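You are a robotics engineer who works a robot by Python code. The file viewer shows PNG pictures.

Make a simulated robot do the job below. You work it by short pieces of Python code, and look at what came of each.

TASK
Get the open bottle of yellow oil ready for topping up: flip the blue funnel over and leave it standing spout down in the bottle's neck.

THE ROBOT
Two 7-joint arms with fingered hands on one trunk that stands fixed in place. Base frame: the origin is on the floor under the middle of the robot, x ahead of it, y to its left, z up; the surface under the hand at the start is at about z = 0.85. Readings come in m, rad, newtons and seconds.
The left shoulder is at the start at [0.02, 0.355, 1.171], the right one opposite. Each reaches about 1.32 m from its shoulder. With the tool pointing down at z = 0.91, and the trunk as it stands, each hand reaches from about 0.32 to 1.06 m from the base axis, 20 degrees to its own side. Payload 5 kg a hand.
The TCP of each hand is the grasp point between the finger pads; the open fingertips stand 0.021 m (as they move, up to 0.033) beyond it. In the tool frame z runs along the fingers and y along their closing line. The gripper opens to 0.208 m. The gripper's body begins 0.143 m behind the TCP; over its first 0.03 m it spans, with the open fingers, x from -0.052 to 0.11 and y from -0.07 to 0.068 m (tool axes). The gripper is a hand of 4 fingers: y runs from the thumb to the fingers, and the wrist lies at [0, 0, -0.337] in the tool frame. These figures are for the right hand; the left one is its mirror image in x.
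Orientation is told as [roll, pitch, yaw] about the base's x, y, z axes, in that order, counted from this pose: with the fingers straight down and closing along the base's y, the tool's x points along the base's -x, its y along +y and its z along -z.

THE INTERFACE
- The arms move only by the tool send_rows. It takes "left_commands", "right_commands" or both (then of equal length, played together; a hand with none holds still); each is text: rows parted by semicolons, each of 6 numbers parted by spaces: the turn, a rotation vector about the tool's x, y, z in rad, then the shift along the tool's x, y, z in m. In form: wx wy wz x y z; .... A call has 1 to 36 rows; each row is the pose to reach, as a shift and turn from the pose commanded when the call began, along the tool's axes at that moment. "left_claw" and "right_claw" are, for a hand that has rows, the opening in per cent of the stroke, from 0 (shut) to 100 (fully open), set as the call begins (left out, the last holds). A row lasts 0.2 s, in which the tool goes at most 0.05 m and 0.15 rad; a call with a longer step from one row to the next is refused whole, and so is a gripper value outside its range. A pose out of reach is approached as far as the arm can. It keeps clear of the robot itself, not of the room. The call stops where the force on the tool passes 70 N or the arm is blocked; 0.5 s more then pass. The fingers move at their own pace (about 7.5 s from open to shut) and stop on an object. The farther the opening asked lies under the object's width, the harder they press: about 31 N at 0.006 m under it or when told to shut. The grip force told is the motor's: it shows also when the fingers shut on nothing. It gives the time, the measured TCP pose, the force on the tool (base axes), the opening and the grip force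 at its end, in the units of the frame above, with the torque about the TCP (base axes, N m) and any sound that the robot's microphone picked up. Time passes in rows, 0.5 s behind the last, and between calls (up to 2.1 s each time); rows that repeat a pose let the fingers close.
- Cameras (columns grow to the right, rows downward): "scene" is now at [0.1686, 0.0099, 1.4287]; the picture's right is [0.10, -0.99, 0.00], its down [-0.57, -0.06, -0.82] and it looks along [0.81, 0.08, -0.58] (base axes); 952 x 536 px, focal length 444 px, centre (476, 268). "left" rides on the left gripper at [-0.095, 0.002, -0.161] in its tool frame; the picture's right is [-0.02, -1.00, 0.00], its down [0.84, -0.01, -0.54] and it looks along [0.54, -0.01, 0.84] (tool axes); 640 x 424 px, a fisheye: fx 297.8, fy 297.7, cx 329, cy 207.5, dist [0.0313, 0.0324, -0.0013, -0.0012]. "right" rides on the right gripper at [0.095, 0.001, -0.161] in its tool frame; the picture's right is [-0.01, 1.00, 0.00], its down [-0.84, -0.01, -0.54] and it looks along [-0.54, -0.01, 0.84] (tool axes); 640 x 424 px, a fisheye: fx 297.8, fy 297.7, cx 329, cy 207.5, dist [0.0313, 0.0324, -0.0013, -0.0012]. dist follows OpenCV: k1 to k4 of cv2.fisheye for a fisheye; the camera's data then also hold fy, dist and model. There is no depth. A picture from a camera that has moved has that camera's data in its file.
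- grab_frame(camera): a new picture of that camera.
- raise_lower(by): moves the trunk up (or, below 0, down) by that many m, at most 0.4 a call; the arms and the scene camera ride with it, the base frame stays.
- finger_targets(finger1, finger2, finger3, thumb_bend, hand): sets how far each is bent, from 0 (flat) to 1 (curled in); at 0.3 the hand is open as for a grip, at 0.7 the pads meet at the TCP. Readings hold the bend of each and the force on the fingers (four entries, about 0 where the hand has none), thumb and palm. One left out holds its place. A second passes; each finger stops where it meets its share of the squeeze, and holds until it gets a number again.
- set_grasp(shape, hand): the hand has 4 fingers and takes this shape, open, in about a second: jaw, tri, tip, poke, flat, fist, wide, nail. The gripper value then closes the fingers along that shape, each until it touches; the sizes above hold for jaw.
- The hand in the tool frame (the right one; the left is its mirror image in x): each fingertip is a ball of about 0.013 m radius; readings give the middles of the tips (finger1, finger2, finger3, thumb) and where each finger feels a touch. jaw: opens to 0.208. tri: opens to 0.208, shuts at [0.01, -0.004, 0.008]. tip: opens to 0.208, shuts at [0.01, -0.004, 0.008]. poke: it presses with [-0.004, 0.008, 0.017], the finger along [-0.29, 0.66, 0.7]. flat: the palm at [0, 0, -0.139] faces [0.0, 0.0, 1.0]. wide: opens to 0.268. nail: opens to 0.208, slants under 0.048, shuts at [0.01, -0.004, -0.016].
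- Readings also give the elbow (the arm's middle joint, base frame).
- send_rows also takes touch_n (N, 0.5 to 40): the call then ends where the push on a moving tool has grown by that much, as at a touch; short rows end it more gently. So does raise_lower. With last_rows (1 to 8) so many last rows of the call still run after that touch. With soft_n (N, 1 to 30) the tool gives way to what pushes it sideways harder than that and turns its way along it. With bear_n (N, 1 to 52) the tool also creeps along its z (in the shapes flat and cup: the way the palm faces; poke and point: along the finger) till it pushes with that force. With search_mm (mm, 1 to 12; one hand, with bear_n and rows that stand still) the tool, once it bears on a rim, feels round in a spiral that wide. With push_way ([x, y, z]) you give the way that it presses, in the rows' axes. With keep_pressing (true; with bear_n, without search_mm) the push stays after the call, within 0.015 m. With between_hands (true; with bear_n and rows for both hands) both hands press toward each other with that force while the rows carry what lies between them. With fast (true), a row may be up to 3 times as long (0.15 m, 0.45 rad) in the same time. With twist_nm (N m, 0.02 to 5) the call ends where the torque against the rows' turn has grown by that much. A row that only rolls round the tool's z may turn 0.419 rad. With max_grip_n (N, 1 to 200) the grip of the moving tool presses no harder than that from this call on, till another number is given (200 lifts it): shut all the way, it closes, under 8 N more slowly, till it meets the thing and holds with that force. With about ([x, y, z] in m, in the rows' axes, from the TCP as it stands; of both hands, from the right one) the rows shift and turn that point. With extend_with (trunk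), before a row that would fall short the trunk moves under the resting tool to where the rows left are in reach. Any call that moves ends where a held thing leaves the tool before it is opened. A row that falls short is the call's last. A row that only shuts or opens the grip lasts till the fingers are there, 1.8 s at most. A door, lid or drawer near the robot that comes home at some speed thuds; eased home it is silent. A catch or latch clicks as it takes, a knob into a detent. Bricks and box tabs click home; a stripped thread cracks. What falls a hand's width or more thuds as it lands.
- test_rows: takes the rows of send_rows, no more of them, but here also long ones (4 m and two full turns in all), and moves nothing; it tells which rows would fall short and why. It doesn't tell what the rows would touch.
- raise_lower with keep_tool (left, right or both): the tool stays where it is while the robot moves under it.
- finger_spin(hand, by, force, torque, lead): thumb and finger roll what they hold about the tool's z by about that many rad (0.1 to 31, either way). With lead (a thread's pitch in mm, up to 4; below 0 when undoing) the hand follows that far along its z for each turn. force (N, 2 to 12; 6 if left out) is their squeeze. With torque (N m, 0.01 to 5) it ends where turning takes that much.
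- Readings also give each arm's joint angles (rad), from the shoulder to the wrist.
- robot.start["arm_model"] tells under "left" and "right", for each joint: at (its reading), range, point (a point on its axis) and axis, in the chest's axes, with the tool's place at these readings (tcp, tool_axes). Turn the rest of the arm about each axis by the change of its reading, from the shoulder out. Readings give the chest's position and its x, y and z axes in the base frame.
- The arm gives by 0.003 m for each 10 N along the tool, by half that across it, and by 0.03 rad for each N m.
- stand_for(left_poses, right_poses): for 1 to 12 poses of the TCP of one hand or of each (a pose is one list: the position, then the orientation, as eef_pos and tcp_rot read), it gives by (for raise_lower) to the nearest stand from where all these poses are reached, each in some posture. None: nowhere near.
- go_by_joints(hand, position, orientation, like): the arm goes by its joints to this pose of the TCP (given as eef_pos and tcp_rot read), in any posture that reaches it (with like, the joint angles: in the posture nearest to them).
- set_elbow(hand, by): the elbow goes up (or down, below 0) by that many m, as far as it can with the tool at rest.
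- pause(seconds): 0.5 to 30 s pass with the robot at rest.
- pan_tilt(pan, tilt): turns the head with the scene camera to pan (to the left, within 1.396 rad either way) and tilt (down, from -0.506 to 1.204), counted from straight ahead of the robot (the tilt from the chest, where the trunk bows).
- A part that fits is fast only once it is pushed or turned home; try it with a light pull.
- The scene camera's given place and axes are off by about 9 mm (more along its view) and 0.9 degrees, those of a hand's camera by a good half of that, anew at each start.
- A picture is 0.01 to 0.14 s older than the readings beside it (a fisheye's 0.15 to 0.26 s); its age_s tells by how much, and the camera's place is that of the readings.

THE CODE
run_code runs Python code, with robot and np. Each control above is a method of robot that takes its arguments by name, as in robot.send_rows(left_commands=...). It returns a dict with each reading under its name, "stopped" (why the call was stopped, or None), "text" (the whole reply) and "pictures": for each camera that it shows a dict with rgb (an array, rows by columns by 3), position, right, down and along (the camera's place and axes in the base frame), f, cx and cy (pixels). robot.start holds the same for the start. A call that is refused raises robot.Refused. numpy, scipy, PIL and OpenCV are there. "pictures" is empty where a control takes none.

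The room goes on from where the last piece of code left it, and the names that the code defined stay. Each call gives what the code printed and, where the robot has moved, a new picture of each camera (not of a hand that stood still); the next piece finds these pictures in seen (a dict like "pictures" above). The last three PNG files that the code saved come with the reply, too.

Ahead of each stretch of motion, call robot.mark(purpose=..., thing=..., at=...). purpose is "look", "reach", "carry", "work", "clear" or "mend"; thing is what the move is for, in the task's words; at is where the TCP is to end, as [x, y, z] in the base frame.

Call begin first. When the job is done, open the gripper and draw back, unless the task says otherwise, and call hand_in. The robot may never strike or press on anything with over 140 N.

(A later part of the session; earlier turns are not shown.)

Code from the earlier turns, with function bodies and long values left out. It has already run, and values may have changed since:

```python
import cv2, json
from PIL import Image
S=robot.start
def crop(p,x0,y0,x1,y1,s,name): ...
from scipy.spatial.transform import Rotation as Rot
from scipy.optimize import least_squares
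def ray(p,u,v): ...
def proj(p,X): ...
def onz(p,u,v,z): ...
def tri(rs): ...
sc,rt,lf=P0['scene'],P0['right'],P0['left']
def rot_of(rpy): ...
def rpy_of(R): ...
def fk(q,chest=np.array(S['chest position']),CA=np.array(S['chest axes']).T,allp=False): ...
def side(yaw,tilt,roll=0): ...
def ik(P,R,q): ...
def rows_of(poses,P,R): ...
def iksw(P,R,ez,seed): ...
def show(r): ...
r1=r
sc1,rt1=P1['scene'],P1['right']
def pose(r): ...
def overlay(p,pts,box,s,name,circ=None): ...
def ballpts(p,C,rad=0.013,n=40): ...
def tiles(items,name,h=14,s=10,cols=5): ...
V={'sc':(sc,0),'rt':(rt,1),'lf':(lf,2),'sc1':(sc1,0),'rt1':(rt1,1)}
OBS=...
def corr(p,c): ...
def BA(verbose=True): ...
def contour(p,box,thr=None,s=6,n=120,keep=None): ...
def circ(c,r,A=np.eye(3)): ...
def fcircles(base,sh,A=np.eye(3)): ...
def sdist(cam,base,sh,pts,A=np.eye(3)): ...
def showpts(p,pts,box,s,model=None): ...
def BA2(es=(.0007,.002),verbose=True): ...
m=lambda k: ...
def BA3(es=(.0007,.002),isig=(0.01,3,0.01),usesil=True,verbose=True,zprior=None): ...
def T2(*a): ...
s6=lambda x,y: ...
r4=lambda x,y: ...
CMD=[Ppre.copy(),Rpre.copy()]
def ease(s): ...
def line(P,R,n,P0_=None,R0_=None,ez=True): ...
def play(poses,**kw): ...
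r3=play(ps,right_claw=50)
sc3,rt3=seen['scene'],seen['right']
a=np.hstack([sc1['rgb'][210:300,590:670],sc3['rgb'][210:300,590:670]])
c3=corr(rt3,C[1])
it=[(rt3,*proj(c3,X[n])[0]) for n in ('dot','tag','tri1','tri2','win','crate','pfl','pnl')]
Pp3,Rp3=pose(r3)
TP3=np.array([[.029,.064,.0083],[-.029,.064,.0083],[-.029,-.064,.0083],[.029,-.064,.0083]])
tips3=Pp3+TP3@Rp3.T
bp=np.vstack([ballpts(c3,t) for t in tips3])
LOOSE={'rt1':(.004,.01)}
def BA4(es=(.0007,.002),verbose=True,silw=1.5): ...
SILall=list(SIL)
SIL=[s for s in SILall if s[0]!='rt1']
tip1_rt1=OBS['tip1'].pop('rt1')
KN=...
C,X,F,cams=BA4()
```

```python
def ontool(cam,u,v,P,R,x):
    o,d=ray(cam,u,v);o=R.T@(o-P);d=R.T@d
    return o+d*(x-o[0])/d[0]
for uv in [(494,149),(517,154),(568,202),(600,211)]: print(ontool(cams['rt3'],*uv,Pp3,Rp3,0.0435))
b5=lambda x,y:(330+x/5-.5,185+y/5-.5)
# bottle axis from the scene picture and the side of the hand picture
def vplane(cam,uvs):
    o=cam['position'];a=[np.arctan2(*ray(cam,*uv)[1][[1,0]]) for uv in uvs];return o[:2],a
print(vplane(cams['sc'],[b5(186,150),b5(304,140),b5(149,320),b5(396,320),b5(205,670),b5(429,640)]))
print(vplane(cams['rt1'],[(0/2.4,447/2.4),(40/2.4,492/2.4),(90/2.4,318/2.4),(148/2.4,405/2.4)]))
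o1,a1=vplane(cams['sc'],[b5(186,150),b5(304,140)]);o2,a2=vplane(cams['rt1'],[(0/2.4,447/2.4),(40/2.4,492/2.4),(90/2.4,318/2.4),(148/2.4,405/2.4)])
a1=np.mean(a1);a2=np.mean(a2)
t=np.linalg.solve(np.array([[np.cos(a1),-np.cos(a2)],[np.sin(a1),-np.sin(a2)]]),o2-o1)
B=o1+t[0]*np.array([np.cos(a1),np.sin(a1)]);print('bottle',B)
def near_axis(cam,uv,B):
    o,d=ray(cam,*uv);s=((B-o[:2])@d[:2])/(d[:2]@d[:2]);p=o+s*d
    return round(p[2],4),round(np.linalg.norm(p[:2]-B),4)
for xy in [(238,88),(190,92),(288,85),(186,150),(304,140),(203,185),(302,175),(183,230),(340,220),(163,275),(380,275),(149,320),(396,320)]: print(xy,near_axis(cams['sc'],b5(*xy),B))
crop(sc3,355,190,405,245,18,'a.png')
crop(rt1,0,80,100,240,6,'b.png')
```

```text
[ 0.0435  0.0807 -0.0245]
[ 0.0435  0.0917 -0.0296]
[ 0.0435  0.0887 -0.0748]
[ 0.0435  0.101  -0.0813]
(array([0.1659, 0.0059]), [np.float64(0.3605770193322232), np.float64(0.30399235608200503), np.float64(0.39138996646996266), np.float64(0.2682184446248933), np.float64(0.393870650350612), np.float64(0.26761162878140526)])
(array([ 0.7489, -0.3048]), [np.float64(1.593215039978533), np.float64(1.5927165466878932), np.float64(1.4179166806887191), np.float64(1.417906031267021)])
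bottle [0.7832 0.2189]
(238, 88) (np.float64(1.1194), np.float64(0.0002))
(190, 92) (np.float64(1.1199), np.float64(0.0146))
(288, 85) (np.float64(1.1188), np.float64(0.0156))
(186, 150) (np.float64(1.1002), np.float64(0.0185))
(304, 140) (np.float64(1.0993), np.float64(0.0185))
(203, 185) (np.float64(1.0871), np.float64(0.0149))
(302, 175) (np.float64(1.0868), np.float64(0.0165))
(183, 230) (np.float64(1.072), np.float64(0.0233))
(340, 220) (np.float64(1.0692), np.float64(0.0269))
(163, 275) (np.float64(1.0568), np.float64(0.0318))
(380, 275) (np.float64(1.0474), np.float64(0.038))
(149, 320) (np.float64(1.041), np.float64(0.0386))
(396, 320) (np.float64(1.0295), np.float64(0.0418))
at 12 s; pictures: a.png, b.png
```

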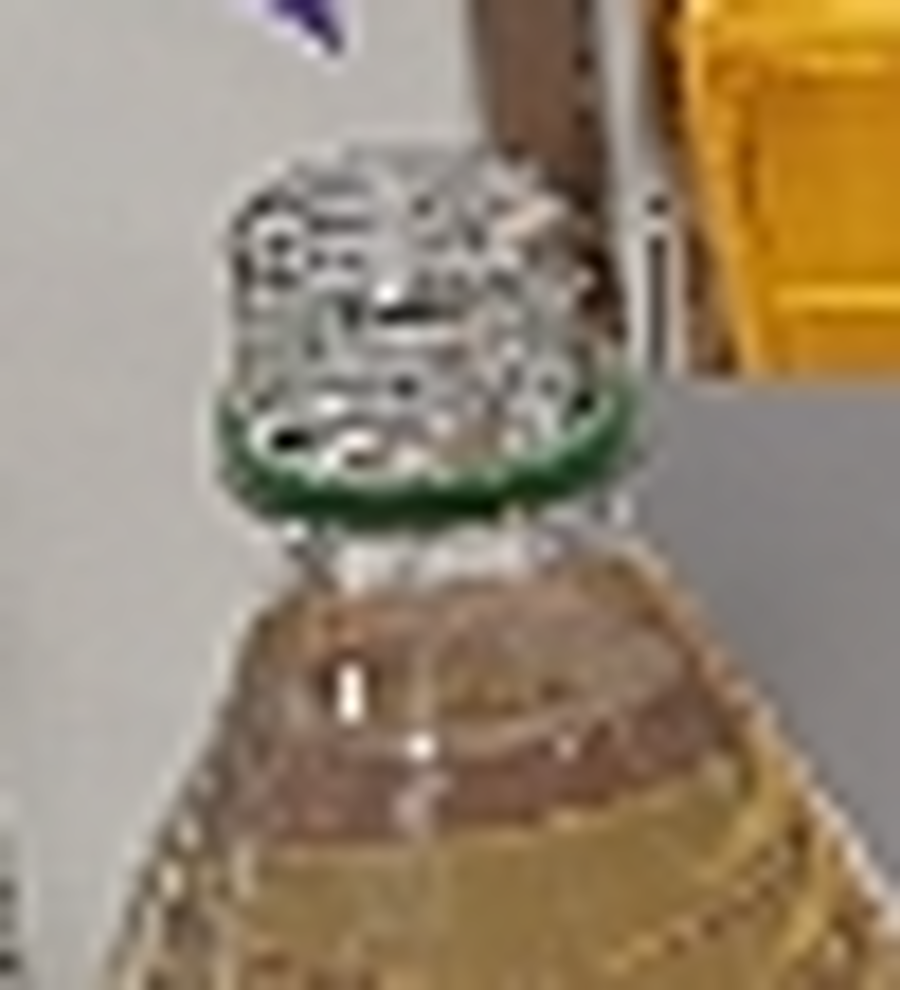

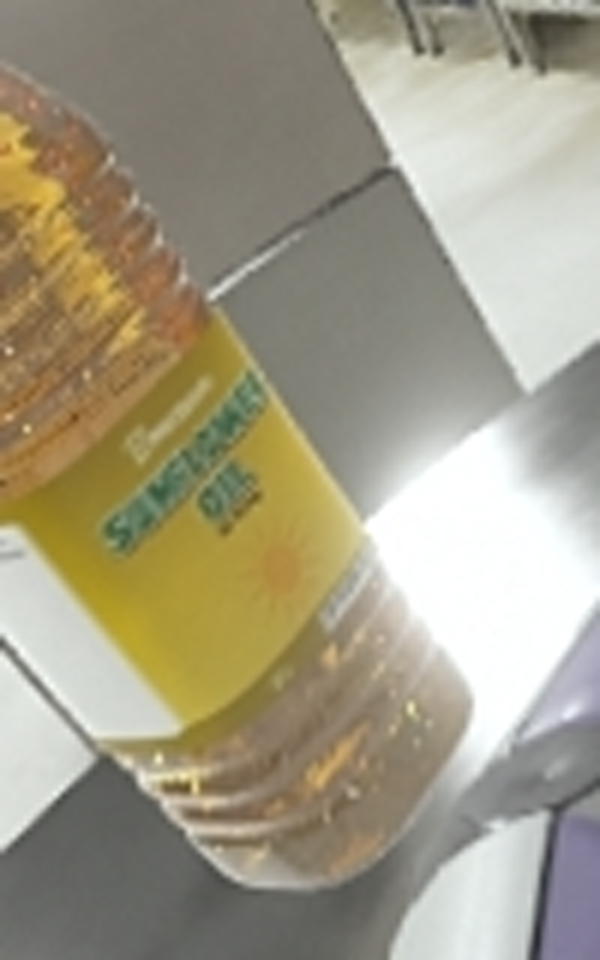

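```python
PIN=np.array([-0.029,0,0.0083])
Rg=side(6,10)
G=np.array([F[2],F[3],F[4]+F[8]+0.0075])
Pg=G-Rg@PIN
print(G,Pg)
ps=line(Pg,Rg,10)
print(robot.test_rows(right_commands=rows_of(ps,*CMD))['text'])
robot.mark(purpose='reach',thing='blue funnel',at=Pg.tolist())
r4=play(ps,right_claw=38,max_grip_n=18)
```

```text
[ 1.0157 -0.2638  0.9277] [ 1.0125 -0.2642  0.9577]
every row is in reach
right fingertips at the last pose, as now bent (base frame): [[1.032, -0.326, 0.985], [1.023, -0.327, 0.927], [1.009, -0.2, 0.928], [1.019, -0.199, 0.985]]
stopped: None
clock: 14.4
right_eef_pos: [1.0117, -0.2633, 0.9574]
right_tcp_rot: [-0.011, 1.394, -3.043]
right_wrist_force: [0.2, 0.2, 1.0]
right_ft_torque: [0.01, 0.02, -0.01]
right_width: 0.0785
right_grasp_force: 0.1
right_shape: tip
right_bend: [0.55, 0.55, 0.55, 0.55]
right_finger forces: [0.0, 0.0, 0.0, 0.0, 0.1, 0.0]
right_fingertips: [[0.0286, 0.0526, 0.0083], [-0.0289, 0.0517, 0.0089], [-0.0286, -0.0522, 0.0083], [0.0295, -0.0519, 0.0099]]
right_joint angles: [1.834, 0.616, -2.257, 1.761, -0.072, -0.929, -2.574]
right_elbow: [0.4424, -0.6263, 1.2614]
right joints allow a turn about the tool's z of: [6.283, -0.698]
trunk travel left (down, up): [-0.549, 0.072]
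chest position: [-0.0007, 0.001, 1.1713]
chest axes: [[1.0, 0.0, -0.0018], [0.0, 1.0, 0.0], [0.0018, 0.0, 1.0]]
head pan, tilt: [0.101, 0.614]
err [-0.0008  0.0009 -0.0003] [0.0017 0.0024 0.0047]
at 14 s; pictures: scene, right
```

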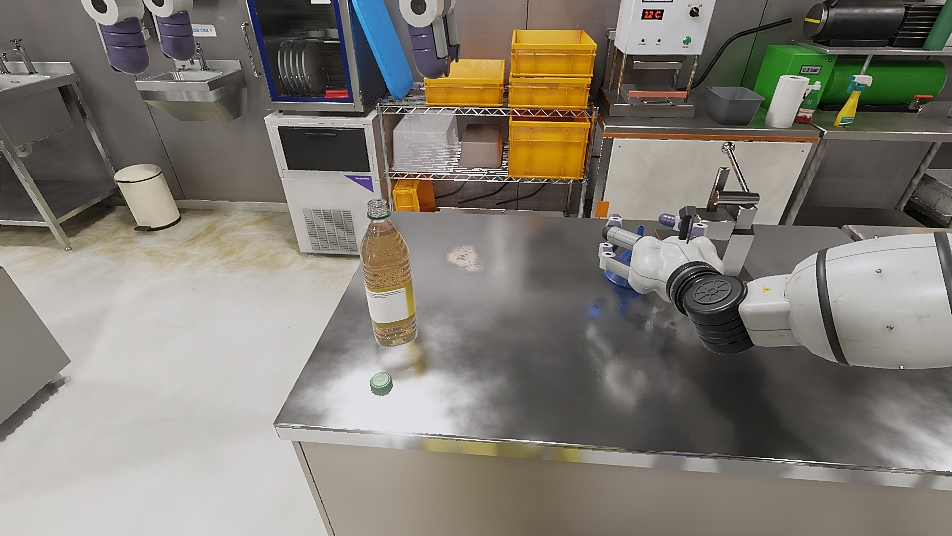

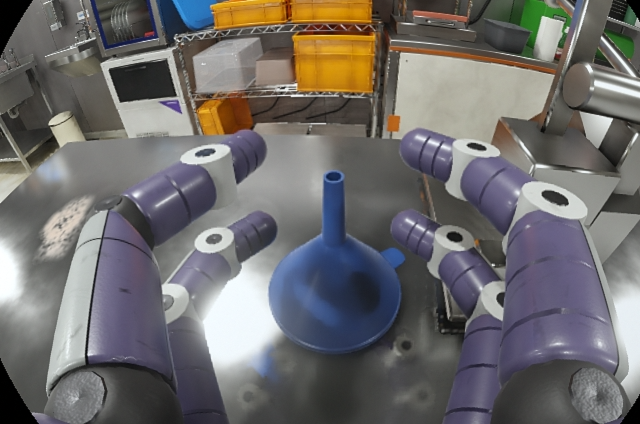

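```python
sc4,rt4=seen['scene'],seen['right']
c4=corr(rt4,C[1])
pts=contour(rt4,(255,160,415,362),n=140,keep=lambda u,v:~((u>376)&(v<272))&~((u<290)&(v<255))&(u>266)&(u<404))
Pp4,Rp4=pose(r4)
tips4=Pp4+np.array([[.029,.052,.0085],[-.029,.052,.0085],[-.029,-.052,.0085],[.029,-.052,.0085]])@Rp4.T
Image.fromarray(showpts(c4,pts,(215,115,455,365),5,np.vstack([m(1)]+[ballpts(c4,t) for t in tips4]))).save('a.png')
it=[(rt4,*proj(c4,X[n])[0]) for n in ('dot','tag','tri1','tri2','win','crate')]
print([np.round(i[1:],1) for i in it])
tiles(it,'c.png',cols=3)
s=least_squares(lambda b:sdist(c4,b,F[5:],pts),np.array([F[2],F[3],F[4]]),loss='soft_l1',x_scale=0.01)
print(s.x,np.std(s.fun), 'pinch now',Pp4+Rp4@PIN)
```

```text
[array([406.7,  58.9]), array([400.5, 114.2]), array([181.4, 113. ]), array([157.8, 100.3]), array([107.7,  68. ]), array([296.9,  89.4])]
[ 1.0182 -0.2647  0.851 ] 8.498525547978273 pinch now [ 1.0147 -0.2629  0.9274]
at 14 s; pictures: a.png, c.png
```

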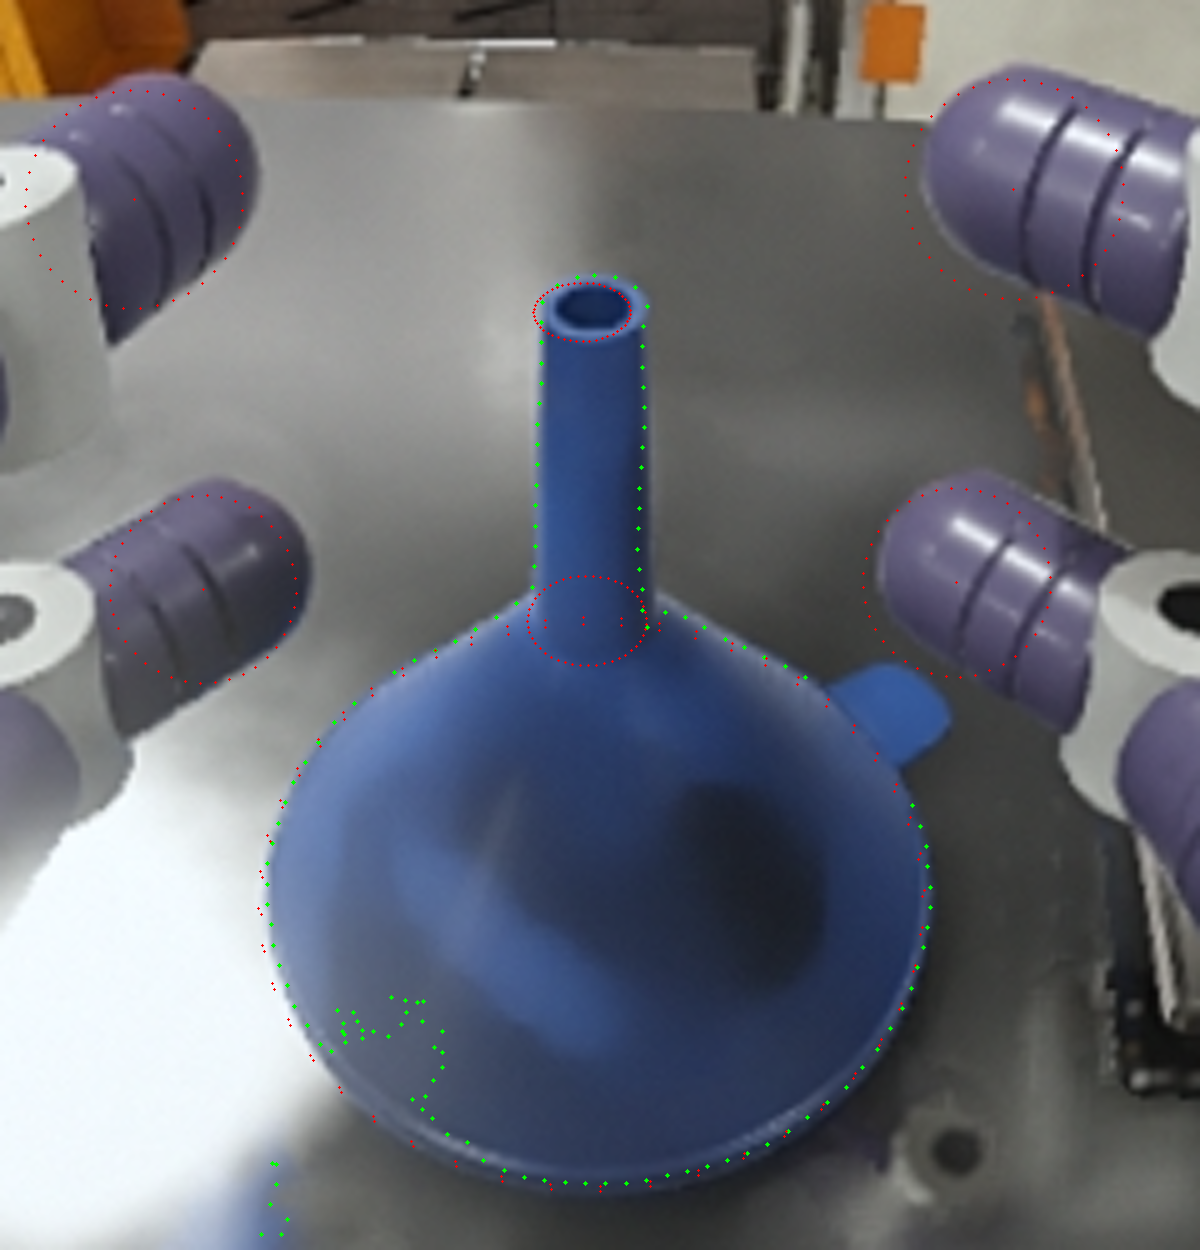

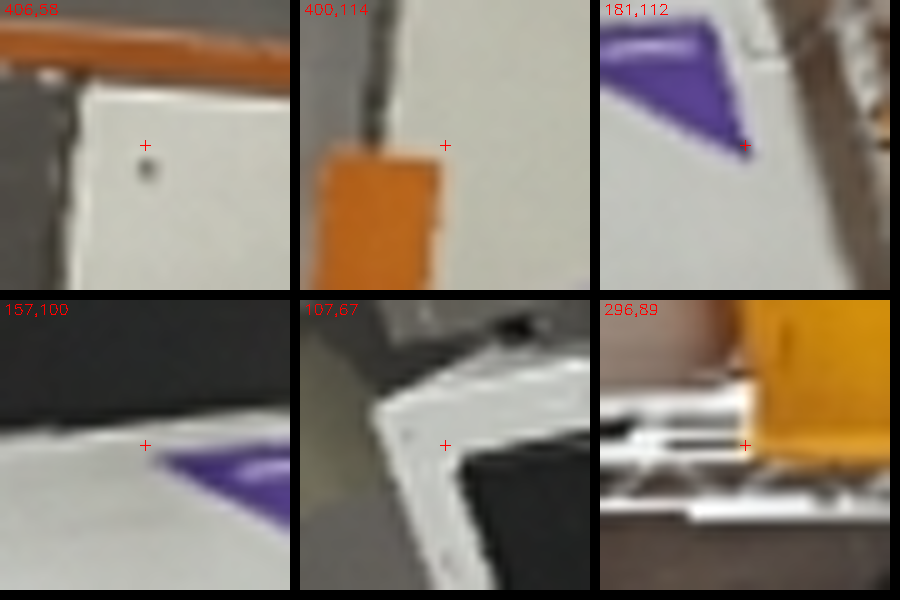

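```python
def camA(p):
    A=np.stack([p['right'],p['down'],p['along']],1);U,_,Vt=np.linalg.svd(A);return U@Vt
for p,r_ in ((rt,S),(rt1,r1),(rt3,r3),(rt4,r4)):
    P_,R_=pose(r_);print(R_.T@(p['position']-P_),Rot.from_matrix(R_.T@camA(p)).as_rotvec())
P_,R_=pose(S);MT=R_.T@(rt['position']-P_);MR=R_.T@camA(rt)
def toolof(p):
    R=camA(p)@MR.T;return p['position']-R@MT,R
def tp(p,w): 
    P,R=toolof(p);return P+np.array([[.029,w,.0085],[-.029,w,.0085],[-.029,-w,.0085],[.029,-w,.0085]])@R.T
t1,t3,t4=tp(rt1,.1168),tp(rt3,.0643),tp(rt4,.0521)
KN=[(v,t,uv,s) for (v,_,uv,s),t in zip(KN,[t1[3],t1[2],t1[0],t1[1],t1[0],t1[1],t1[3],t1[2],t3[3],t3[2],t3[0],t3[1]])]
k5=lambda x,y:(215+x/5-.5,115+y/5-.5)
KN+=[('rt4',t4[3],k5(150,182),.7),('rt4',t4[2],k5(218,574),.7),('rt4',t4[0],k5(1030,174),.7),('rt4',t4[1],k5(971,566),.7)]
V['rt4']=(rt4,1)
for n,uv in {'dot':(406.3,60.4),'tag':(399.9,115.4),'tri1':(181.9,113.8),'tri2':(157.6,101.3),'win':(108.0,68.3),'crate':(296.7,90.3),'tip1':k5(593,307)}.items(): OBS[n]['rt4']=uv
SIL.append(('rt4',1,pts[~((pts[:,0]<312)&(pts[:,1]>308))]))
LOOSE={'rt1':(.003,.01),'rt3':(.001,.003),'rt4':(.001,.003)}
C,X,F,cams=BA4()
c4=corr(rt4,C[1])
s=least_squares(lambda b:sdist(c4,b,F[5:],SIL[-1][2]),np.array([F[2],F[3],F[4]]),loss='soft_l1',x_scale=0.01)
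P_,R_=toolof(rt4)
print(s.x,np.std(s.fun),'junction',s.x[2]+F[8],'pinch now',P_+R_@PIN)
```

```text
[ 0.0935  0.0025 -0.1611] [-0.4442 -0.4498  1.5379]
[ 0.0952  0.0022 -0.1622] [-0.4427 -0.4506  1.5385]
[ 0.0943  0.0001 -0.16  ] [-0.4451 -0.4499  1.5383]
[ 0.0956  0.0027 -0.158 ] [-0.4431 -0.4512  1.5375]
[[ 0.0051  0.0031 -0.0032  0.0162  0.0044  0.0042]
 [-0.0031 -0.0034  0.0061 -0.0035 -0.0036 -0.0015]
 [ 0.0038 -0.002  -0.0046  0.0054  0.0047  0.0042]]
[('kn:rt1', [-1.1, 1.2]), ('kn:rt4', [1.3, 0.4])]
E {'sc': array([ 0.0001,  0.0002, -0.0001, -0.    ,  0.0001,  0.    ]), 'rt': array([ 0.0004,  0.0002, -0.0001, -0.0009,  0.0016, -0.0003]), 'lf': array([ 0.0002, -0.0001, -0.0001,  0.0009,  0.0007,  0.0007]), 'sc1': array([ 0.    , -0.0002,  0.    ,  0.0001, -0.    , -0.    ]), 'rt1': array([ 0.0001,  0.    ,  0.0001,  0.0023, -0.0054, -0.0014]), 'rt3': array([ 0.0011, -0.0007,  0.0004, -0.0032, -0.0005,  0.0007]), 'sc3': array([-0.0001,  0.0001,  0.    , -0.    , -0.    ,  0.    ]), 'rt4': array([-0.    ,  0.0009, -0.0008,  0.0017,  0.001 , -0.0004])}
{'ball': array([ 1.1839, -0.4634,  1.0925]), 'pfl': array([ 1.2013, -0.3574,  0.8684]), 'pnl': array([ 0.9867, -0.3594,  0.8664]), 'corner': array([0.566 , 0.3583, 0.8429]), 'cap': array([0.6499, 0.2097, 0.8638])}
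F [ 0.9531 -0.2134  1.0161 -0.2627  0.8531  0.0577  0.0026  0.0078  0.0662  0.0058  0.1215] 
sd [0.0018 0.0009 0.0015 0.0007 0.0018 0.0005 0.0012 0.0003 0.0012 0.0002 0.001 ] cost 54.48008769444697
[ 1.0171 -0.2624  0.8531] 0.8218367045709826 junction 0.9192470321940341 pinch now [ 1.0181 -0.2625  0.9289]
at 14 s; pictures: none, as the robot has not moved
```

```python
robot.mark(purpose='reach',thing='blue funnel',at=Pg.tolist())
r5=robot.finger_targets(finger2=0.71,finger3=0.71,hand='right')
show(r5)
```

```text
stopped: None
clock: 15.7
right_eef_pos: [1.0114, -0.2634, 0.9577]
right_tcp_rot: [-0.011, 1.394, -3.043]
right_wrist_force: [-0.4, -0.3, -0.1]
right_mean force: [-0.36, -0.06, -0.05]
right_ft_torque: [0.03, 0.01, 0.01]
right_width: 0.0895
right_grasp_force: 0.0
right_shape: fingers
right_bend: [0.55, 0.62, 0.62, 0.55]
right_finger forces: [0.1, 0.1, 0.0, 0.0, 0.0, 0.0]
right_fingertips: [[0.0286, 0.0526, 0.0083], [-0.0296, 0.0327, 0.0116], [-0.0287, -0.0325, 0.0116], [0.0295, -0.0519, 0.0099]]
right_joint angles: [1.834, 0.616, -2.258, 1.761, -0.072, -0.929, -2.574]
right_elbow: [0.4424, -0.6263, 1.2614]
trunk travel left (down, up): [-0.549, 0.072]
chest position: [-0.0009, 0.001, 1.1713]
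chest axes: [[1.0, 0.0, -0.0016], [0.0, 1.0, 0.0], [0.0016, 0.0, 1.0]]
head pan, tilt: [0.101, 0.614]
at 16 s; pictures: scene, right
```

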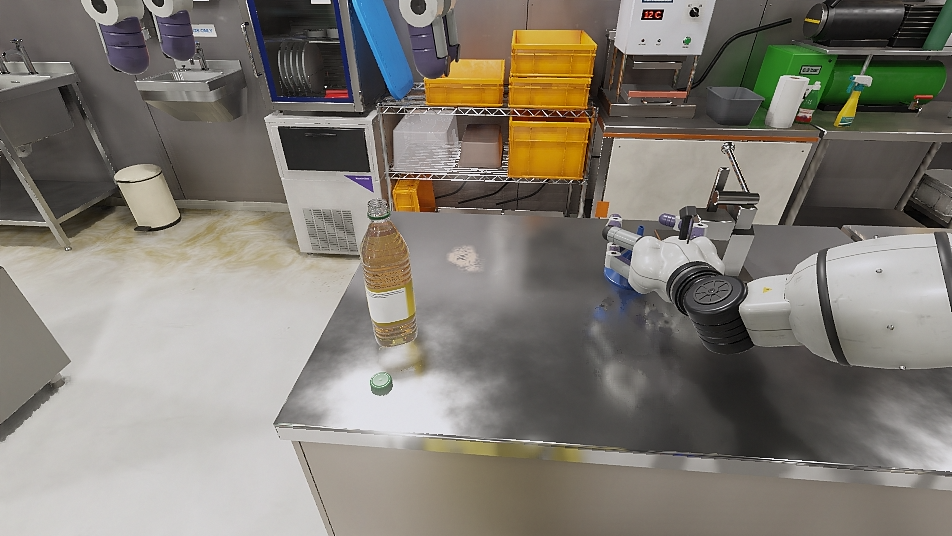

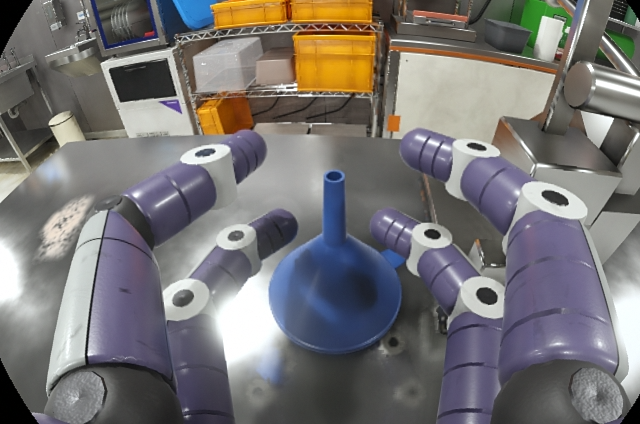

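```python
r6=robot.pause(seconds=1.5)
show(r6)
```

```text
stopped: None
clock: 17.2
right_eef_pos: [1.0113, -0.2633, 0.9578]
right_tcp_rot: [-0.011, 1.394, -3.043]
right_wrist_force: [-0.1, 0.9, -0.1]
right_mean force: [0.22, 0.05, 0.17]
right_ft_torque: [0.03, 0.02, -0.01]
right_width: 0.0895
right_grasp_force: 4.3
right_shape: fingers
right_bend: [0.55, 0.68, 0.67, 0.55]
right_finger forces: [0.1, 4.5, 4.7, 0.1, 0.0, 0.0]
right_fingertips: [[0.0286, 0.0526, 0.0083], [-0.0292, 0.0193, 0.0095], [-0.0288, -0.0198, 0.0085], [0.0295, -0.0519, 0.0099]]
right_touch: [-, [-0.0323, 0.0094, 0.0076], [-0.0308, -0.0101, 0.0065], -]
right_joint angles: [1.834, 0.616, -2.257, 1.761, -0.072, -0.929, -2.574]
right_elbow: [0.4424, -0.6263, 1.2614]
trunk travel left (down, up): [-0.549, 0.072]
chest position: [-0.0009, 0.001, 1.1713]
chest axes: [[1.0, 0.0, -0.0016], [0.0, 1.0, 0.0], [0.0016, 0.0, 1.0]]
head pan, tilt: [0.101, 0.614]
at 17 s; pictures: scene
```

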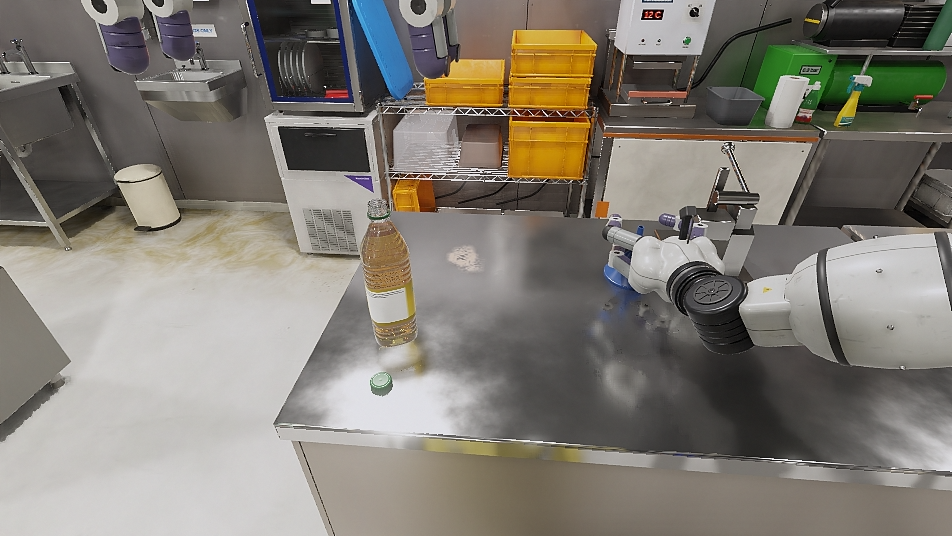

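```python
rt6=robot.grab_frame(camera='right')['pictures']['right']
c6=corr(rt6,C[1])
Image.fromarray(showpts(c6,[],(235,150,435,365),5,m(1))).save('a.png')
```

```text
at 17 s; pictures: a.png
```

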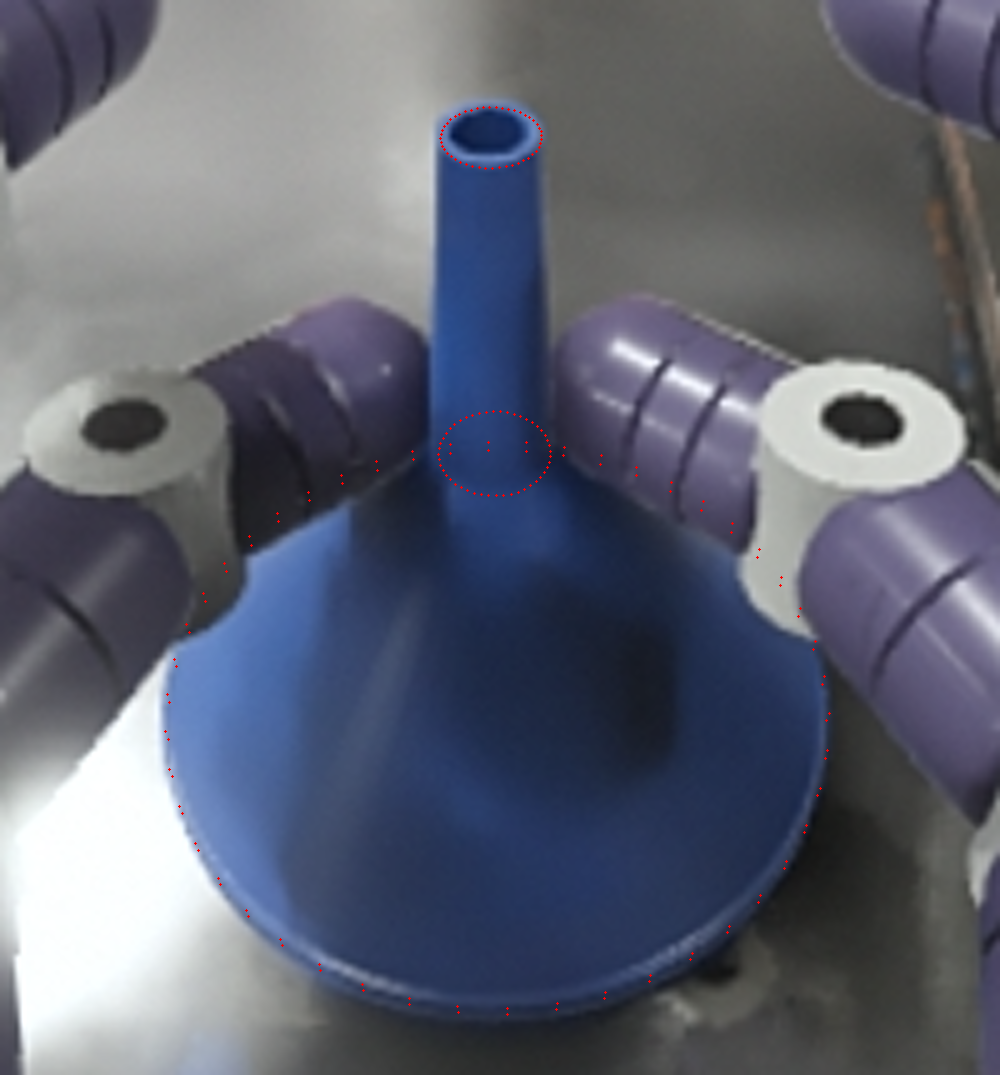

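```python
def bez(ctrl,s):
    c=[np.array(v,float) for v in ctrl]
    while len(c)>1: c=[a+(b-a)*s for a,b in zip(c,c[1:])]
    return c[0]
Pl=np.array([0.985,-0.225,1.03])
ps=[(bez([Pg,Pg+[0,0,0.045],Pl],ease(s)),side(6+6*ease(s)**2,10)) for s in np.linspace(0,1,9)[1:]]
robot.mark(purpose='carry',thing='blue funnel',at=Pl.tolist())
r7=play(ps,max_grip_n=44)
```

```text
stopped: None
clock: 19.1
right_eef_pos: [0.987, -0.2249, 1.0304]
right_tcp_rot: [0.007, 1.401, -2.925]
right_wrist_force: [-0.3, -0.4, -0.2]
right_ft_torque: [-0.02, -0.01, -0.01]
right_width: 0.0895
right_grasp_force: 4.2
right_shape: fingers
right_bend: [0.55, 0.67, 0.67, 0.55]
right_finger forces: [0.0, 4.5, 4.6, 0.0, 0.0, 0.0]
right_fingertips: [[0.0286, 0.0526, 0.0083], [-0.0292, 0.0193, 0.0095], [-0.0288, -0.0198, 0.0085], [0.0295, -0.0519, 0.0099]]
right_touch: [-, [-0.0315, 0.0096, 0.0068], [-0.0309, -0.0096, 0.0075], -]
right_joint angles: [1.944, 0.648, -2.244, 1.854, -0.024, -0.857, -2.635]
right_elbow: [0.4212, -0.6411, 1.305]
right joints allow a turn about the tool's z of: [6.283, -0.698]
trunk travel left (down, up): [-0.549, 0.072]
chest position: [-0.0009, 0.0008, 1.1713]
chest axes: [[1.0, 0.0, -0.0017], [0.0, 1.0, 0.0001], [0.0017, -0.0001, 1.0]]
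head pan, tilt: [0.101, 0.614]
err [0.002  0.0001 0.0004] [-0.0002 -0.0049  0.0003]
at 19 s; pictures: scene, right
```

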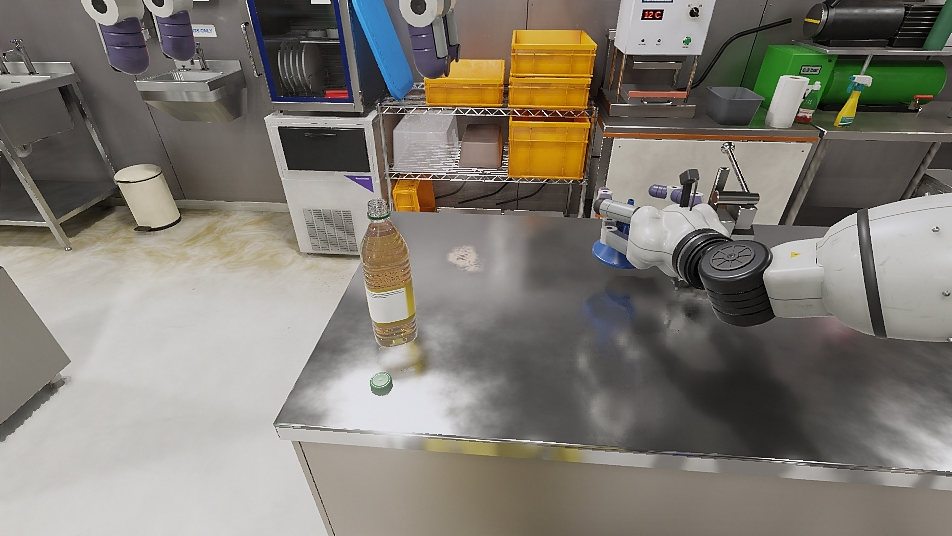

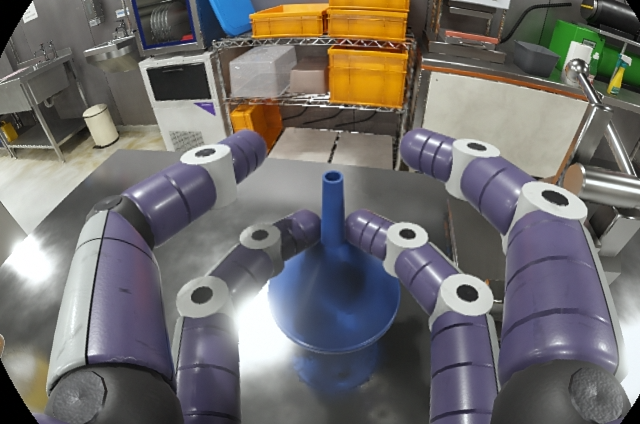

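```python
r8=robot.finger_targets(finger2=0.72,finger3=0.72,hand='right')
show(r8)
Rb=side(48,-10,180)
Bz=1.118
Gb=np.array([B[0],B[1],Bz+0.046+0.03])-0.07*np.array([np.cos(np.radians(48)),np.sin(np.radians(48)),0])
Pb=Gb-Rb@PIN
print(Pb)
def trap(s,a=0.2):
    v=1/(1-a)
    return v*s*s/(2*a) if s<a else (1-v*(1-s)**2/(2*a) if s>1-a else v*(s-a/2))
ps=[]
for s in np.linspace(0,1,33)[1:]:
    u=trap(s)
    ps.append((bez([Pl,Pl+[-0.05,0.09,0.13],Pb+[0.02,-0.14,0.0],Pb],u),side(12+36*u,10-20*u,180*u)))
for p,R in ps[3::4]: print(p,R[:,0])
print(max(np.linalg.norm(Rot.from_matrix(a[1].T@b[1]).as_rotvec()) for a,b in zip(ps,ps[1:])))
print(robot.test_rows(right_commands=rows_of(ps,*CMD))['text'])
# clearance of hand + funnel to the bottle and the left hand
HP=np.array([[x,y,z] for x in(-.045,.045) for y,z in((.065,.02),(-.065,.02),(.1,-.075),(-.1,-.075),(.07,-.2),(-.07,-.2))]+[[.115,0,-.16]])
FP=(np.vstack(fcircles(np.array([F[2],F[3],F[4]]),[0.08,*F[6:]]))-Pg)@Rg
AP=np.vstack([HP,FP])
print('to bottle axis',min(np.linalg.norm((p+AP@R.T)[:,:2]-B,axis=1)[(p+AP@R.T)[:,2]<1.13].min() for p,R in ps),'top',max((p+AP@R.T)[:,2].max() for p,R in ps),'low',min((p+AP@R.T)[:,2].min() for p,R in ps),'right',min((p+AP@R.T)[(p+AP@R.T)[:,0]>0.95][:,1].min(initial=9) for p,R in ps))
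```

```text
stopped: None
clock: 19.9
right_eef_pos: [0.9869, -0.2248, 1.0299]
right_tcp_rot: [0.006, 1.401, -2.928]
right_wrist_force: [-0.1, 0.1, -0.4]
right_mean force: [0.16, 0.12, -0.08]
right_ft_torque: [-0.02, -0.03, -0.01]
right_width: 0.0895
right_grasp_force: 9.6
right_shape: fingers
right_bend: [0.55, 0.68, 0.67, 0.55]
right_finger forces: [0.1, 9.6, 9.7, 0.0, 0.0, 0.0]
right_fingertips: [[0.0286, 0.0526, 0.0083], [-0.029, 0.0181, 0.009], [-0.0293, -0.0189, 0.0093], [0.0295, -0.0519, 0.0099]]
right_touch: [-, [-0.0313, 0.0094, 0.0068], [-0.0309, -0.0092, 0.0069], -]
right_joint angles: [1.943, 0.649, -2.244, 1.854, -0.028, -0.855, -2.634]
right_elbow: [0.4271, -0.6397, 1.299]
trunk travel left (down, up): [-0.549, 0.072]
chest position: [-0.0009, 0.001, 1.1713]
chest axes: [[1.0, 0.0, -0.0017], [0.0, 1.0, 0.0], [0.0017, 0.0, 1.0]]
head pan, tilt: [0.101, 0.614]
[0.7342 0.1645 1.164 ]
[ 0.9768 -0.2113  1.0482] [ 0.1869 -0.1116  0.976 ]
[ 0.945  -0.1676  1.0906] [ 0.2643 -0.497   0.8265]
[ 0.8989 -0.1112  1.1244] [ 0.3874 -0.7927  0.4707]
[ 0.8484 -0.049   1.1457] [ 0.5   -0.866  0.   ]
[0.8    0.0168 1.1576] [ 0.5346 -0.7019 -0.4707]
[0.7605 0.0843 1.1628] [ 0.4344 -0.358  -0.8265]
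[0.7383 0.1439 1.164 ] [ 0.2176  0.0063 -0.976 ]
[0.7342 0.1645 1.164 ] [ 0.1162  0.129  -0.9848]
0.12862258825602849
every row is in reach
right fingertips at the last pose, as now bent (base frame): [[0.704, 0.209, 1.137], [0.723, 0.179, 1.194], [0.751, 0.155, 1.194], [0.782, 0.14, 1.137]]
to bottle axis 0.06586873702922307 top 1.2945548956198611 low 0.9258911648412544 right -0.30135642151748554
at 20 s; pictures: scene
```

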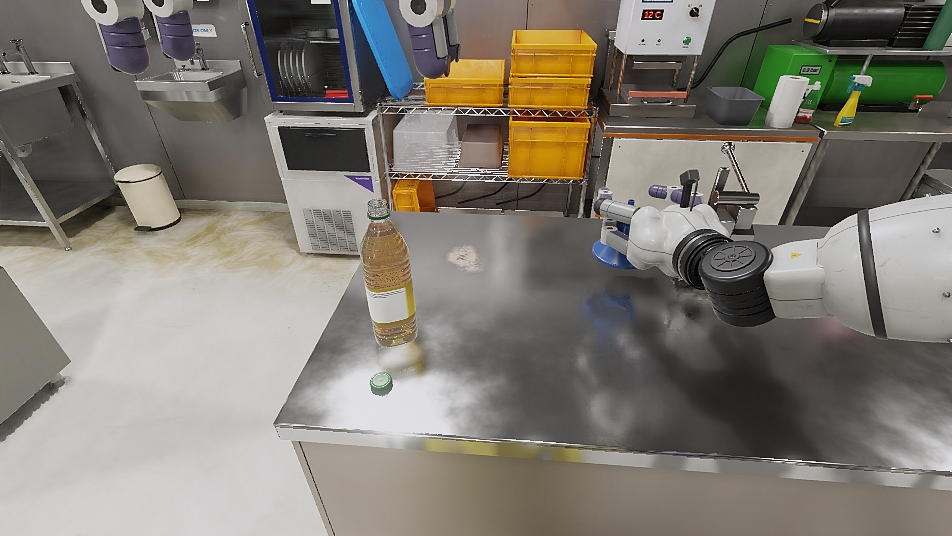

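```python
robot.mark(purpose='carry',thing='blue funnel',at=Pb.tolist())
r9=play(ps)
```

```text
stopped: None
clock: 26.9
right_eef_pos: [0.7331, 0.1641, 1.1647]
right_tcp_rot: [-3.137, -1.396, -2.311]
right_wrist_force: [0.0, 0.5, 0.0]
right_ft_torque: [-0.03, 0.0, -0.01]
right_width: 0.0896
right_grasp_force: 10.0
right_shape: fingers
right_bend: [0.55, 0.68, 0.67, 0.55]
right_finger forces: [0.0, 9.8, 10.0, 0.0, 0.0, 0.0]
right_fingertips: [[0.0286, 0.0526, 0.0083], [-0.029, 0.0181, 0.009], [-0.0293, -0.0189, 0.0093], [0.0295, -0.0519, 0.0099]]
right_touch: [-, [-0.0311, 0.0086, 0.0066], [-0.0311, -0.0092, 0.0072], -]
right_joint angles: [0.965, 0.358, -1.068, 2.068, -0.082, -0.658, -0.545]
right_elbow: [0.4328, -0.5017, 0.9075]
right joints allow a turn about the tool's z of: [2.443, -4.363]
trunk travel left (down, up): [-0.549, 0.072]
chest position: [-0.0009, 0.0011, 1.1716]
chest axes: [[1.0, 0.0, -0.0016], [0.0, 1.0, -0.0001], [0.0016, 0.0001, 1.0]]
head pan, tilt: [0.101, 0.614]
err [-0.0011 -0.0004  0.0007] [-0.0003 -0.0008 -0.0026]
at 27 s; pictures: scene, right
```

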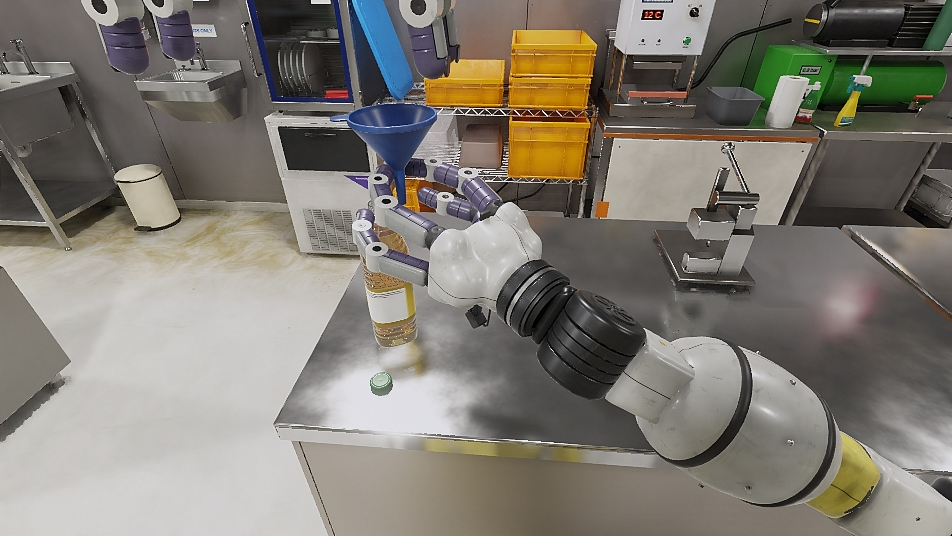

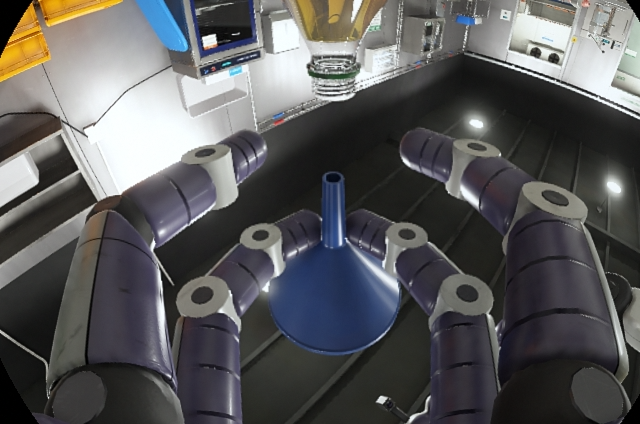

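```python
sc9,rt9=seen['scene'],seen['right']
c9=corr(rt9,C[1]);s9=corr(sc9,C[0])
P6,R6=toolof(rt6);P9,R9=toolof(rt9)
fb_t=R6.T@(np.array([1.0171,-0.2624,F[4]])-P6);fA_t=R6.T
fm=np.vstack(fcircles(P9+R9@fb_t,F[5:],R9@fA_t))
neck=lambda B,z:np.vstack([circ(np.array([*B,z]),0.015),circ(np.array([*B,z-0.0185]),0.0185)])
Image.fromarray(showpts(c9,[],(290,35,380,115),12,neck(B,Bz))).save('a.png')
Image.fromarray(showpts(c9,[],(235,150,435,365),5,fm)).save('b.png')
Image.fromarray(showpts(s9,[],(320,90,460,240),7,np.vstack([fm,neck(B,Bz)]))).save('c.png')
```

```text
at 27 s; pictures: a.png, b.png, c.png
```

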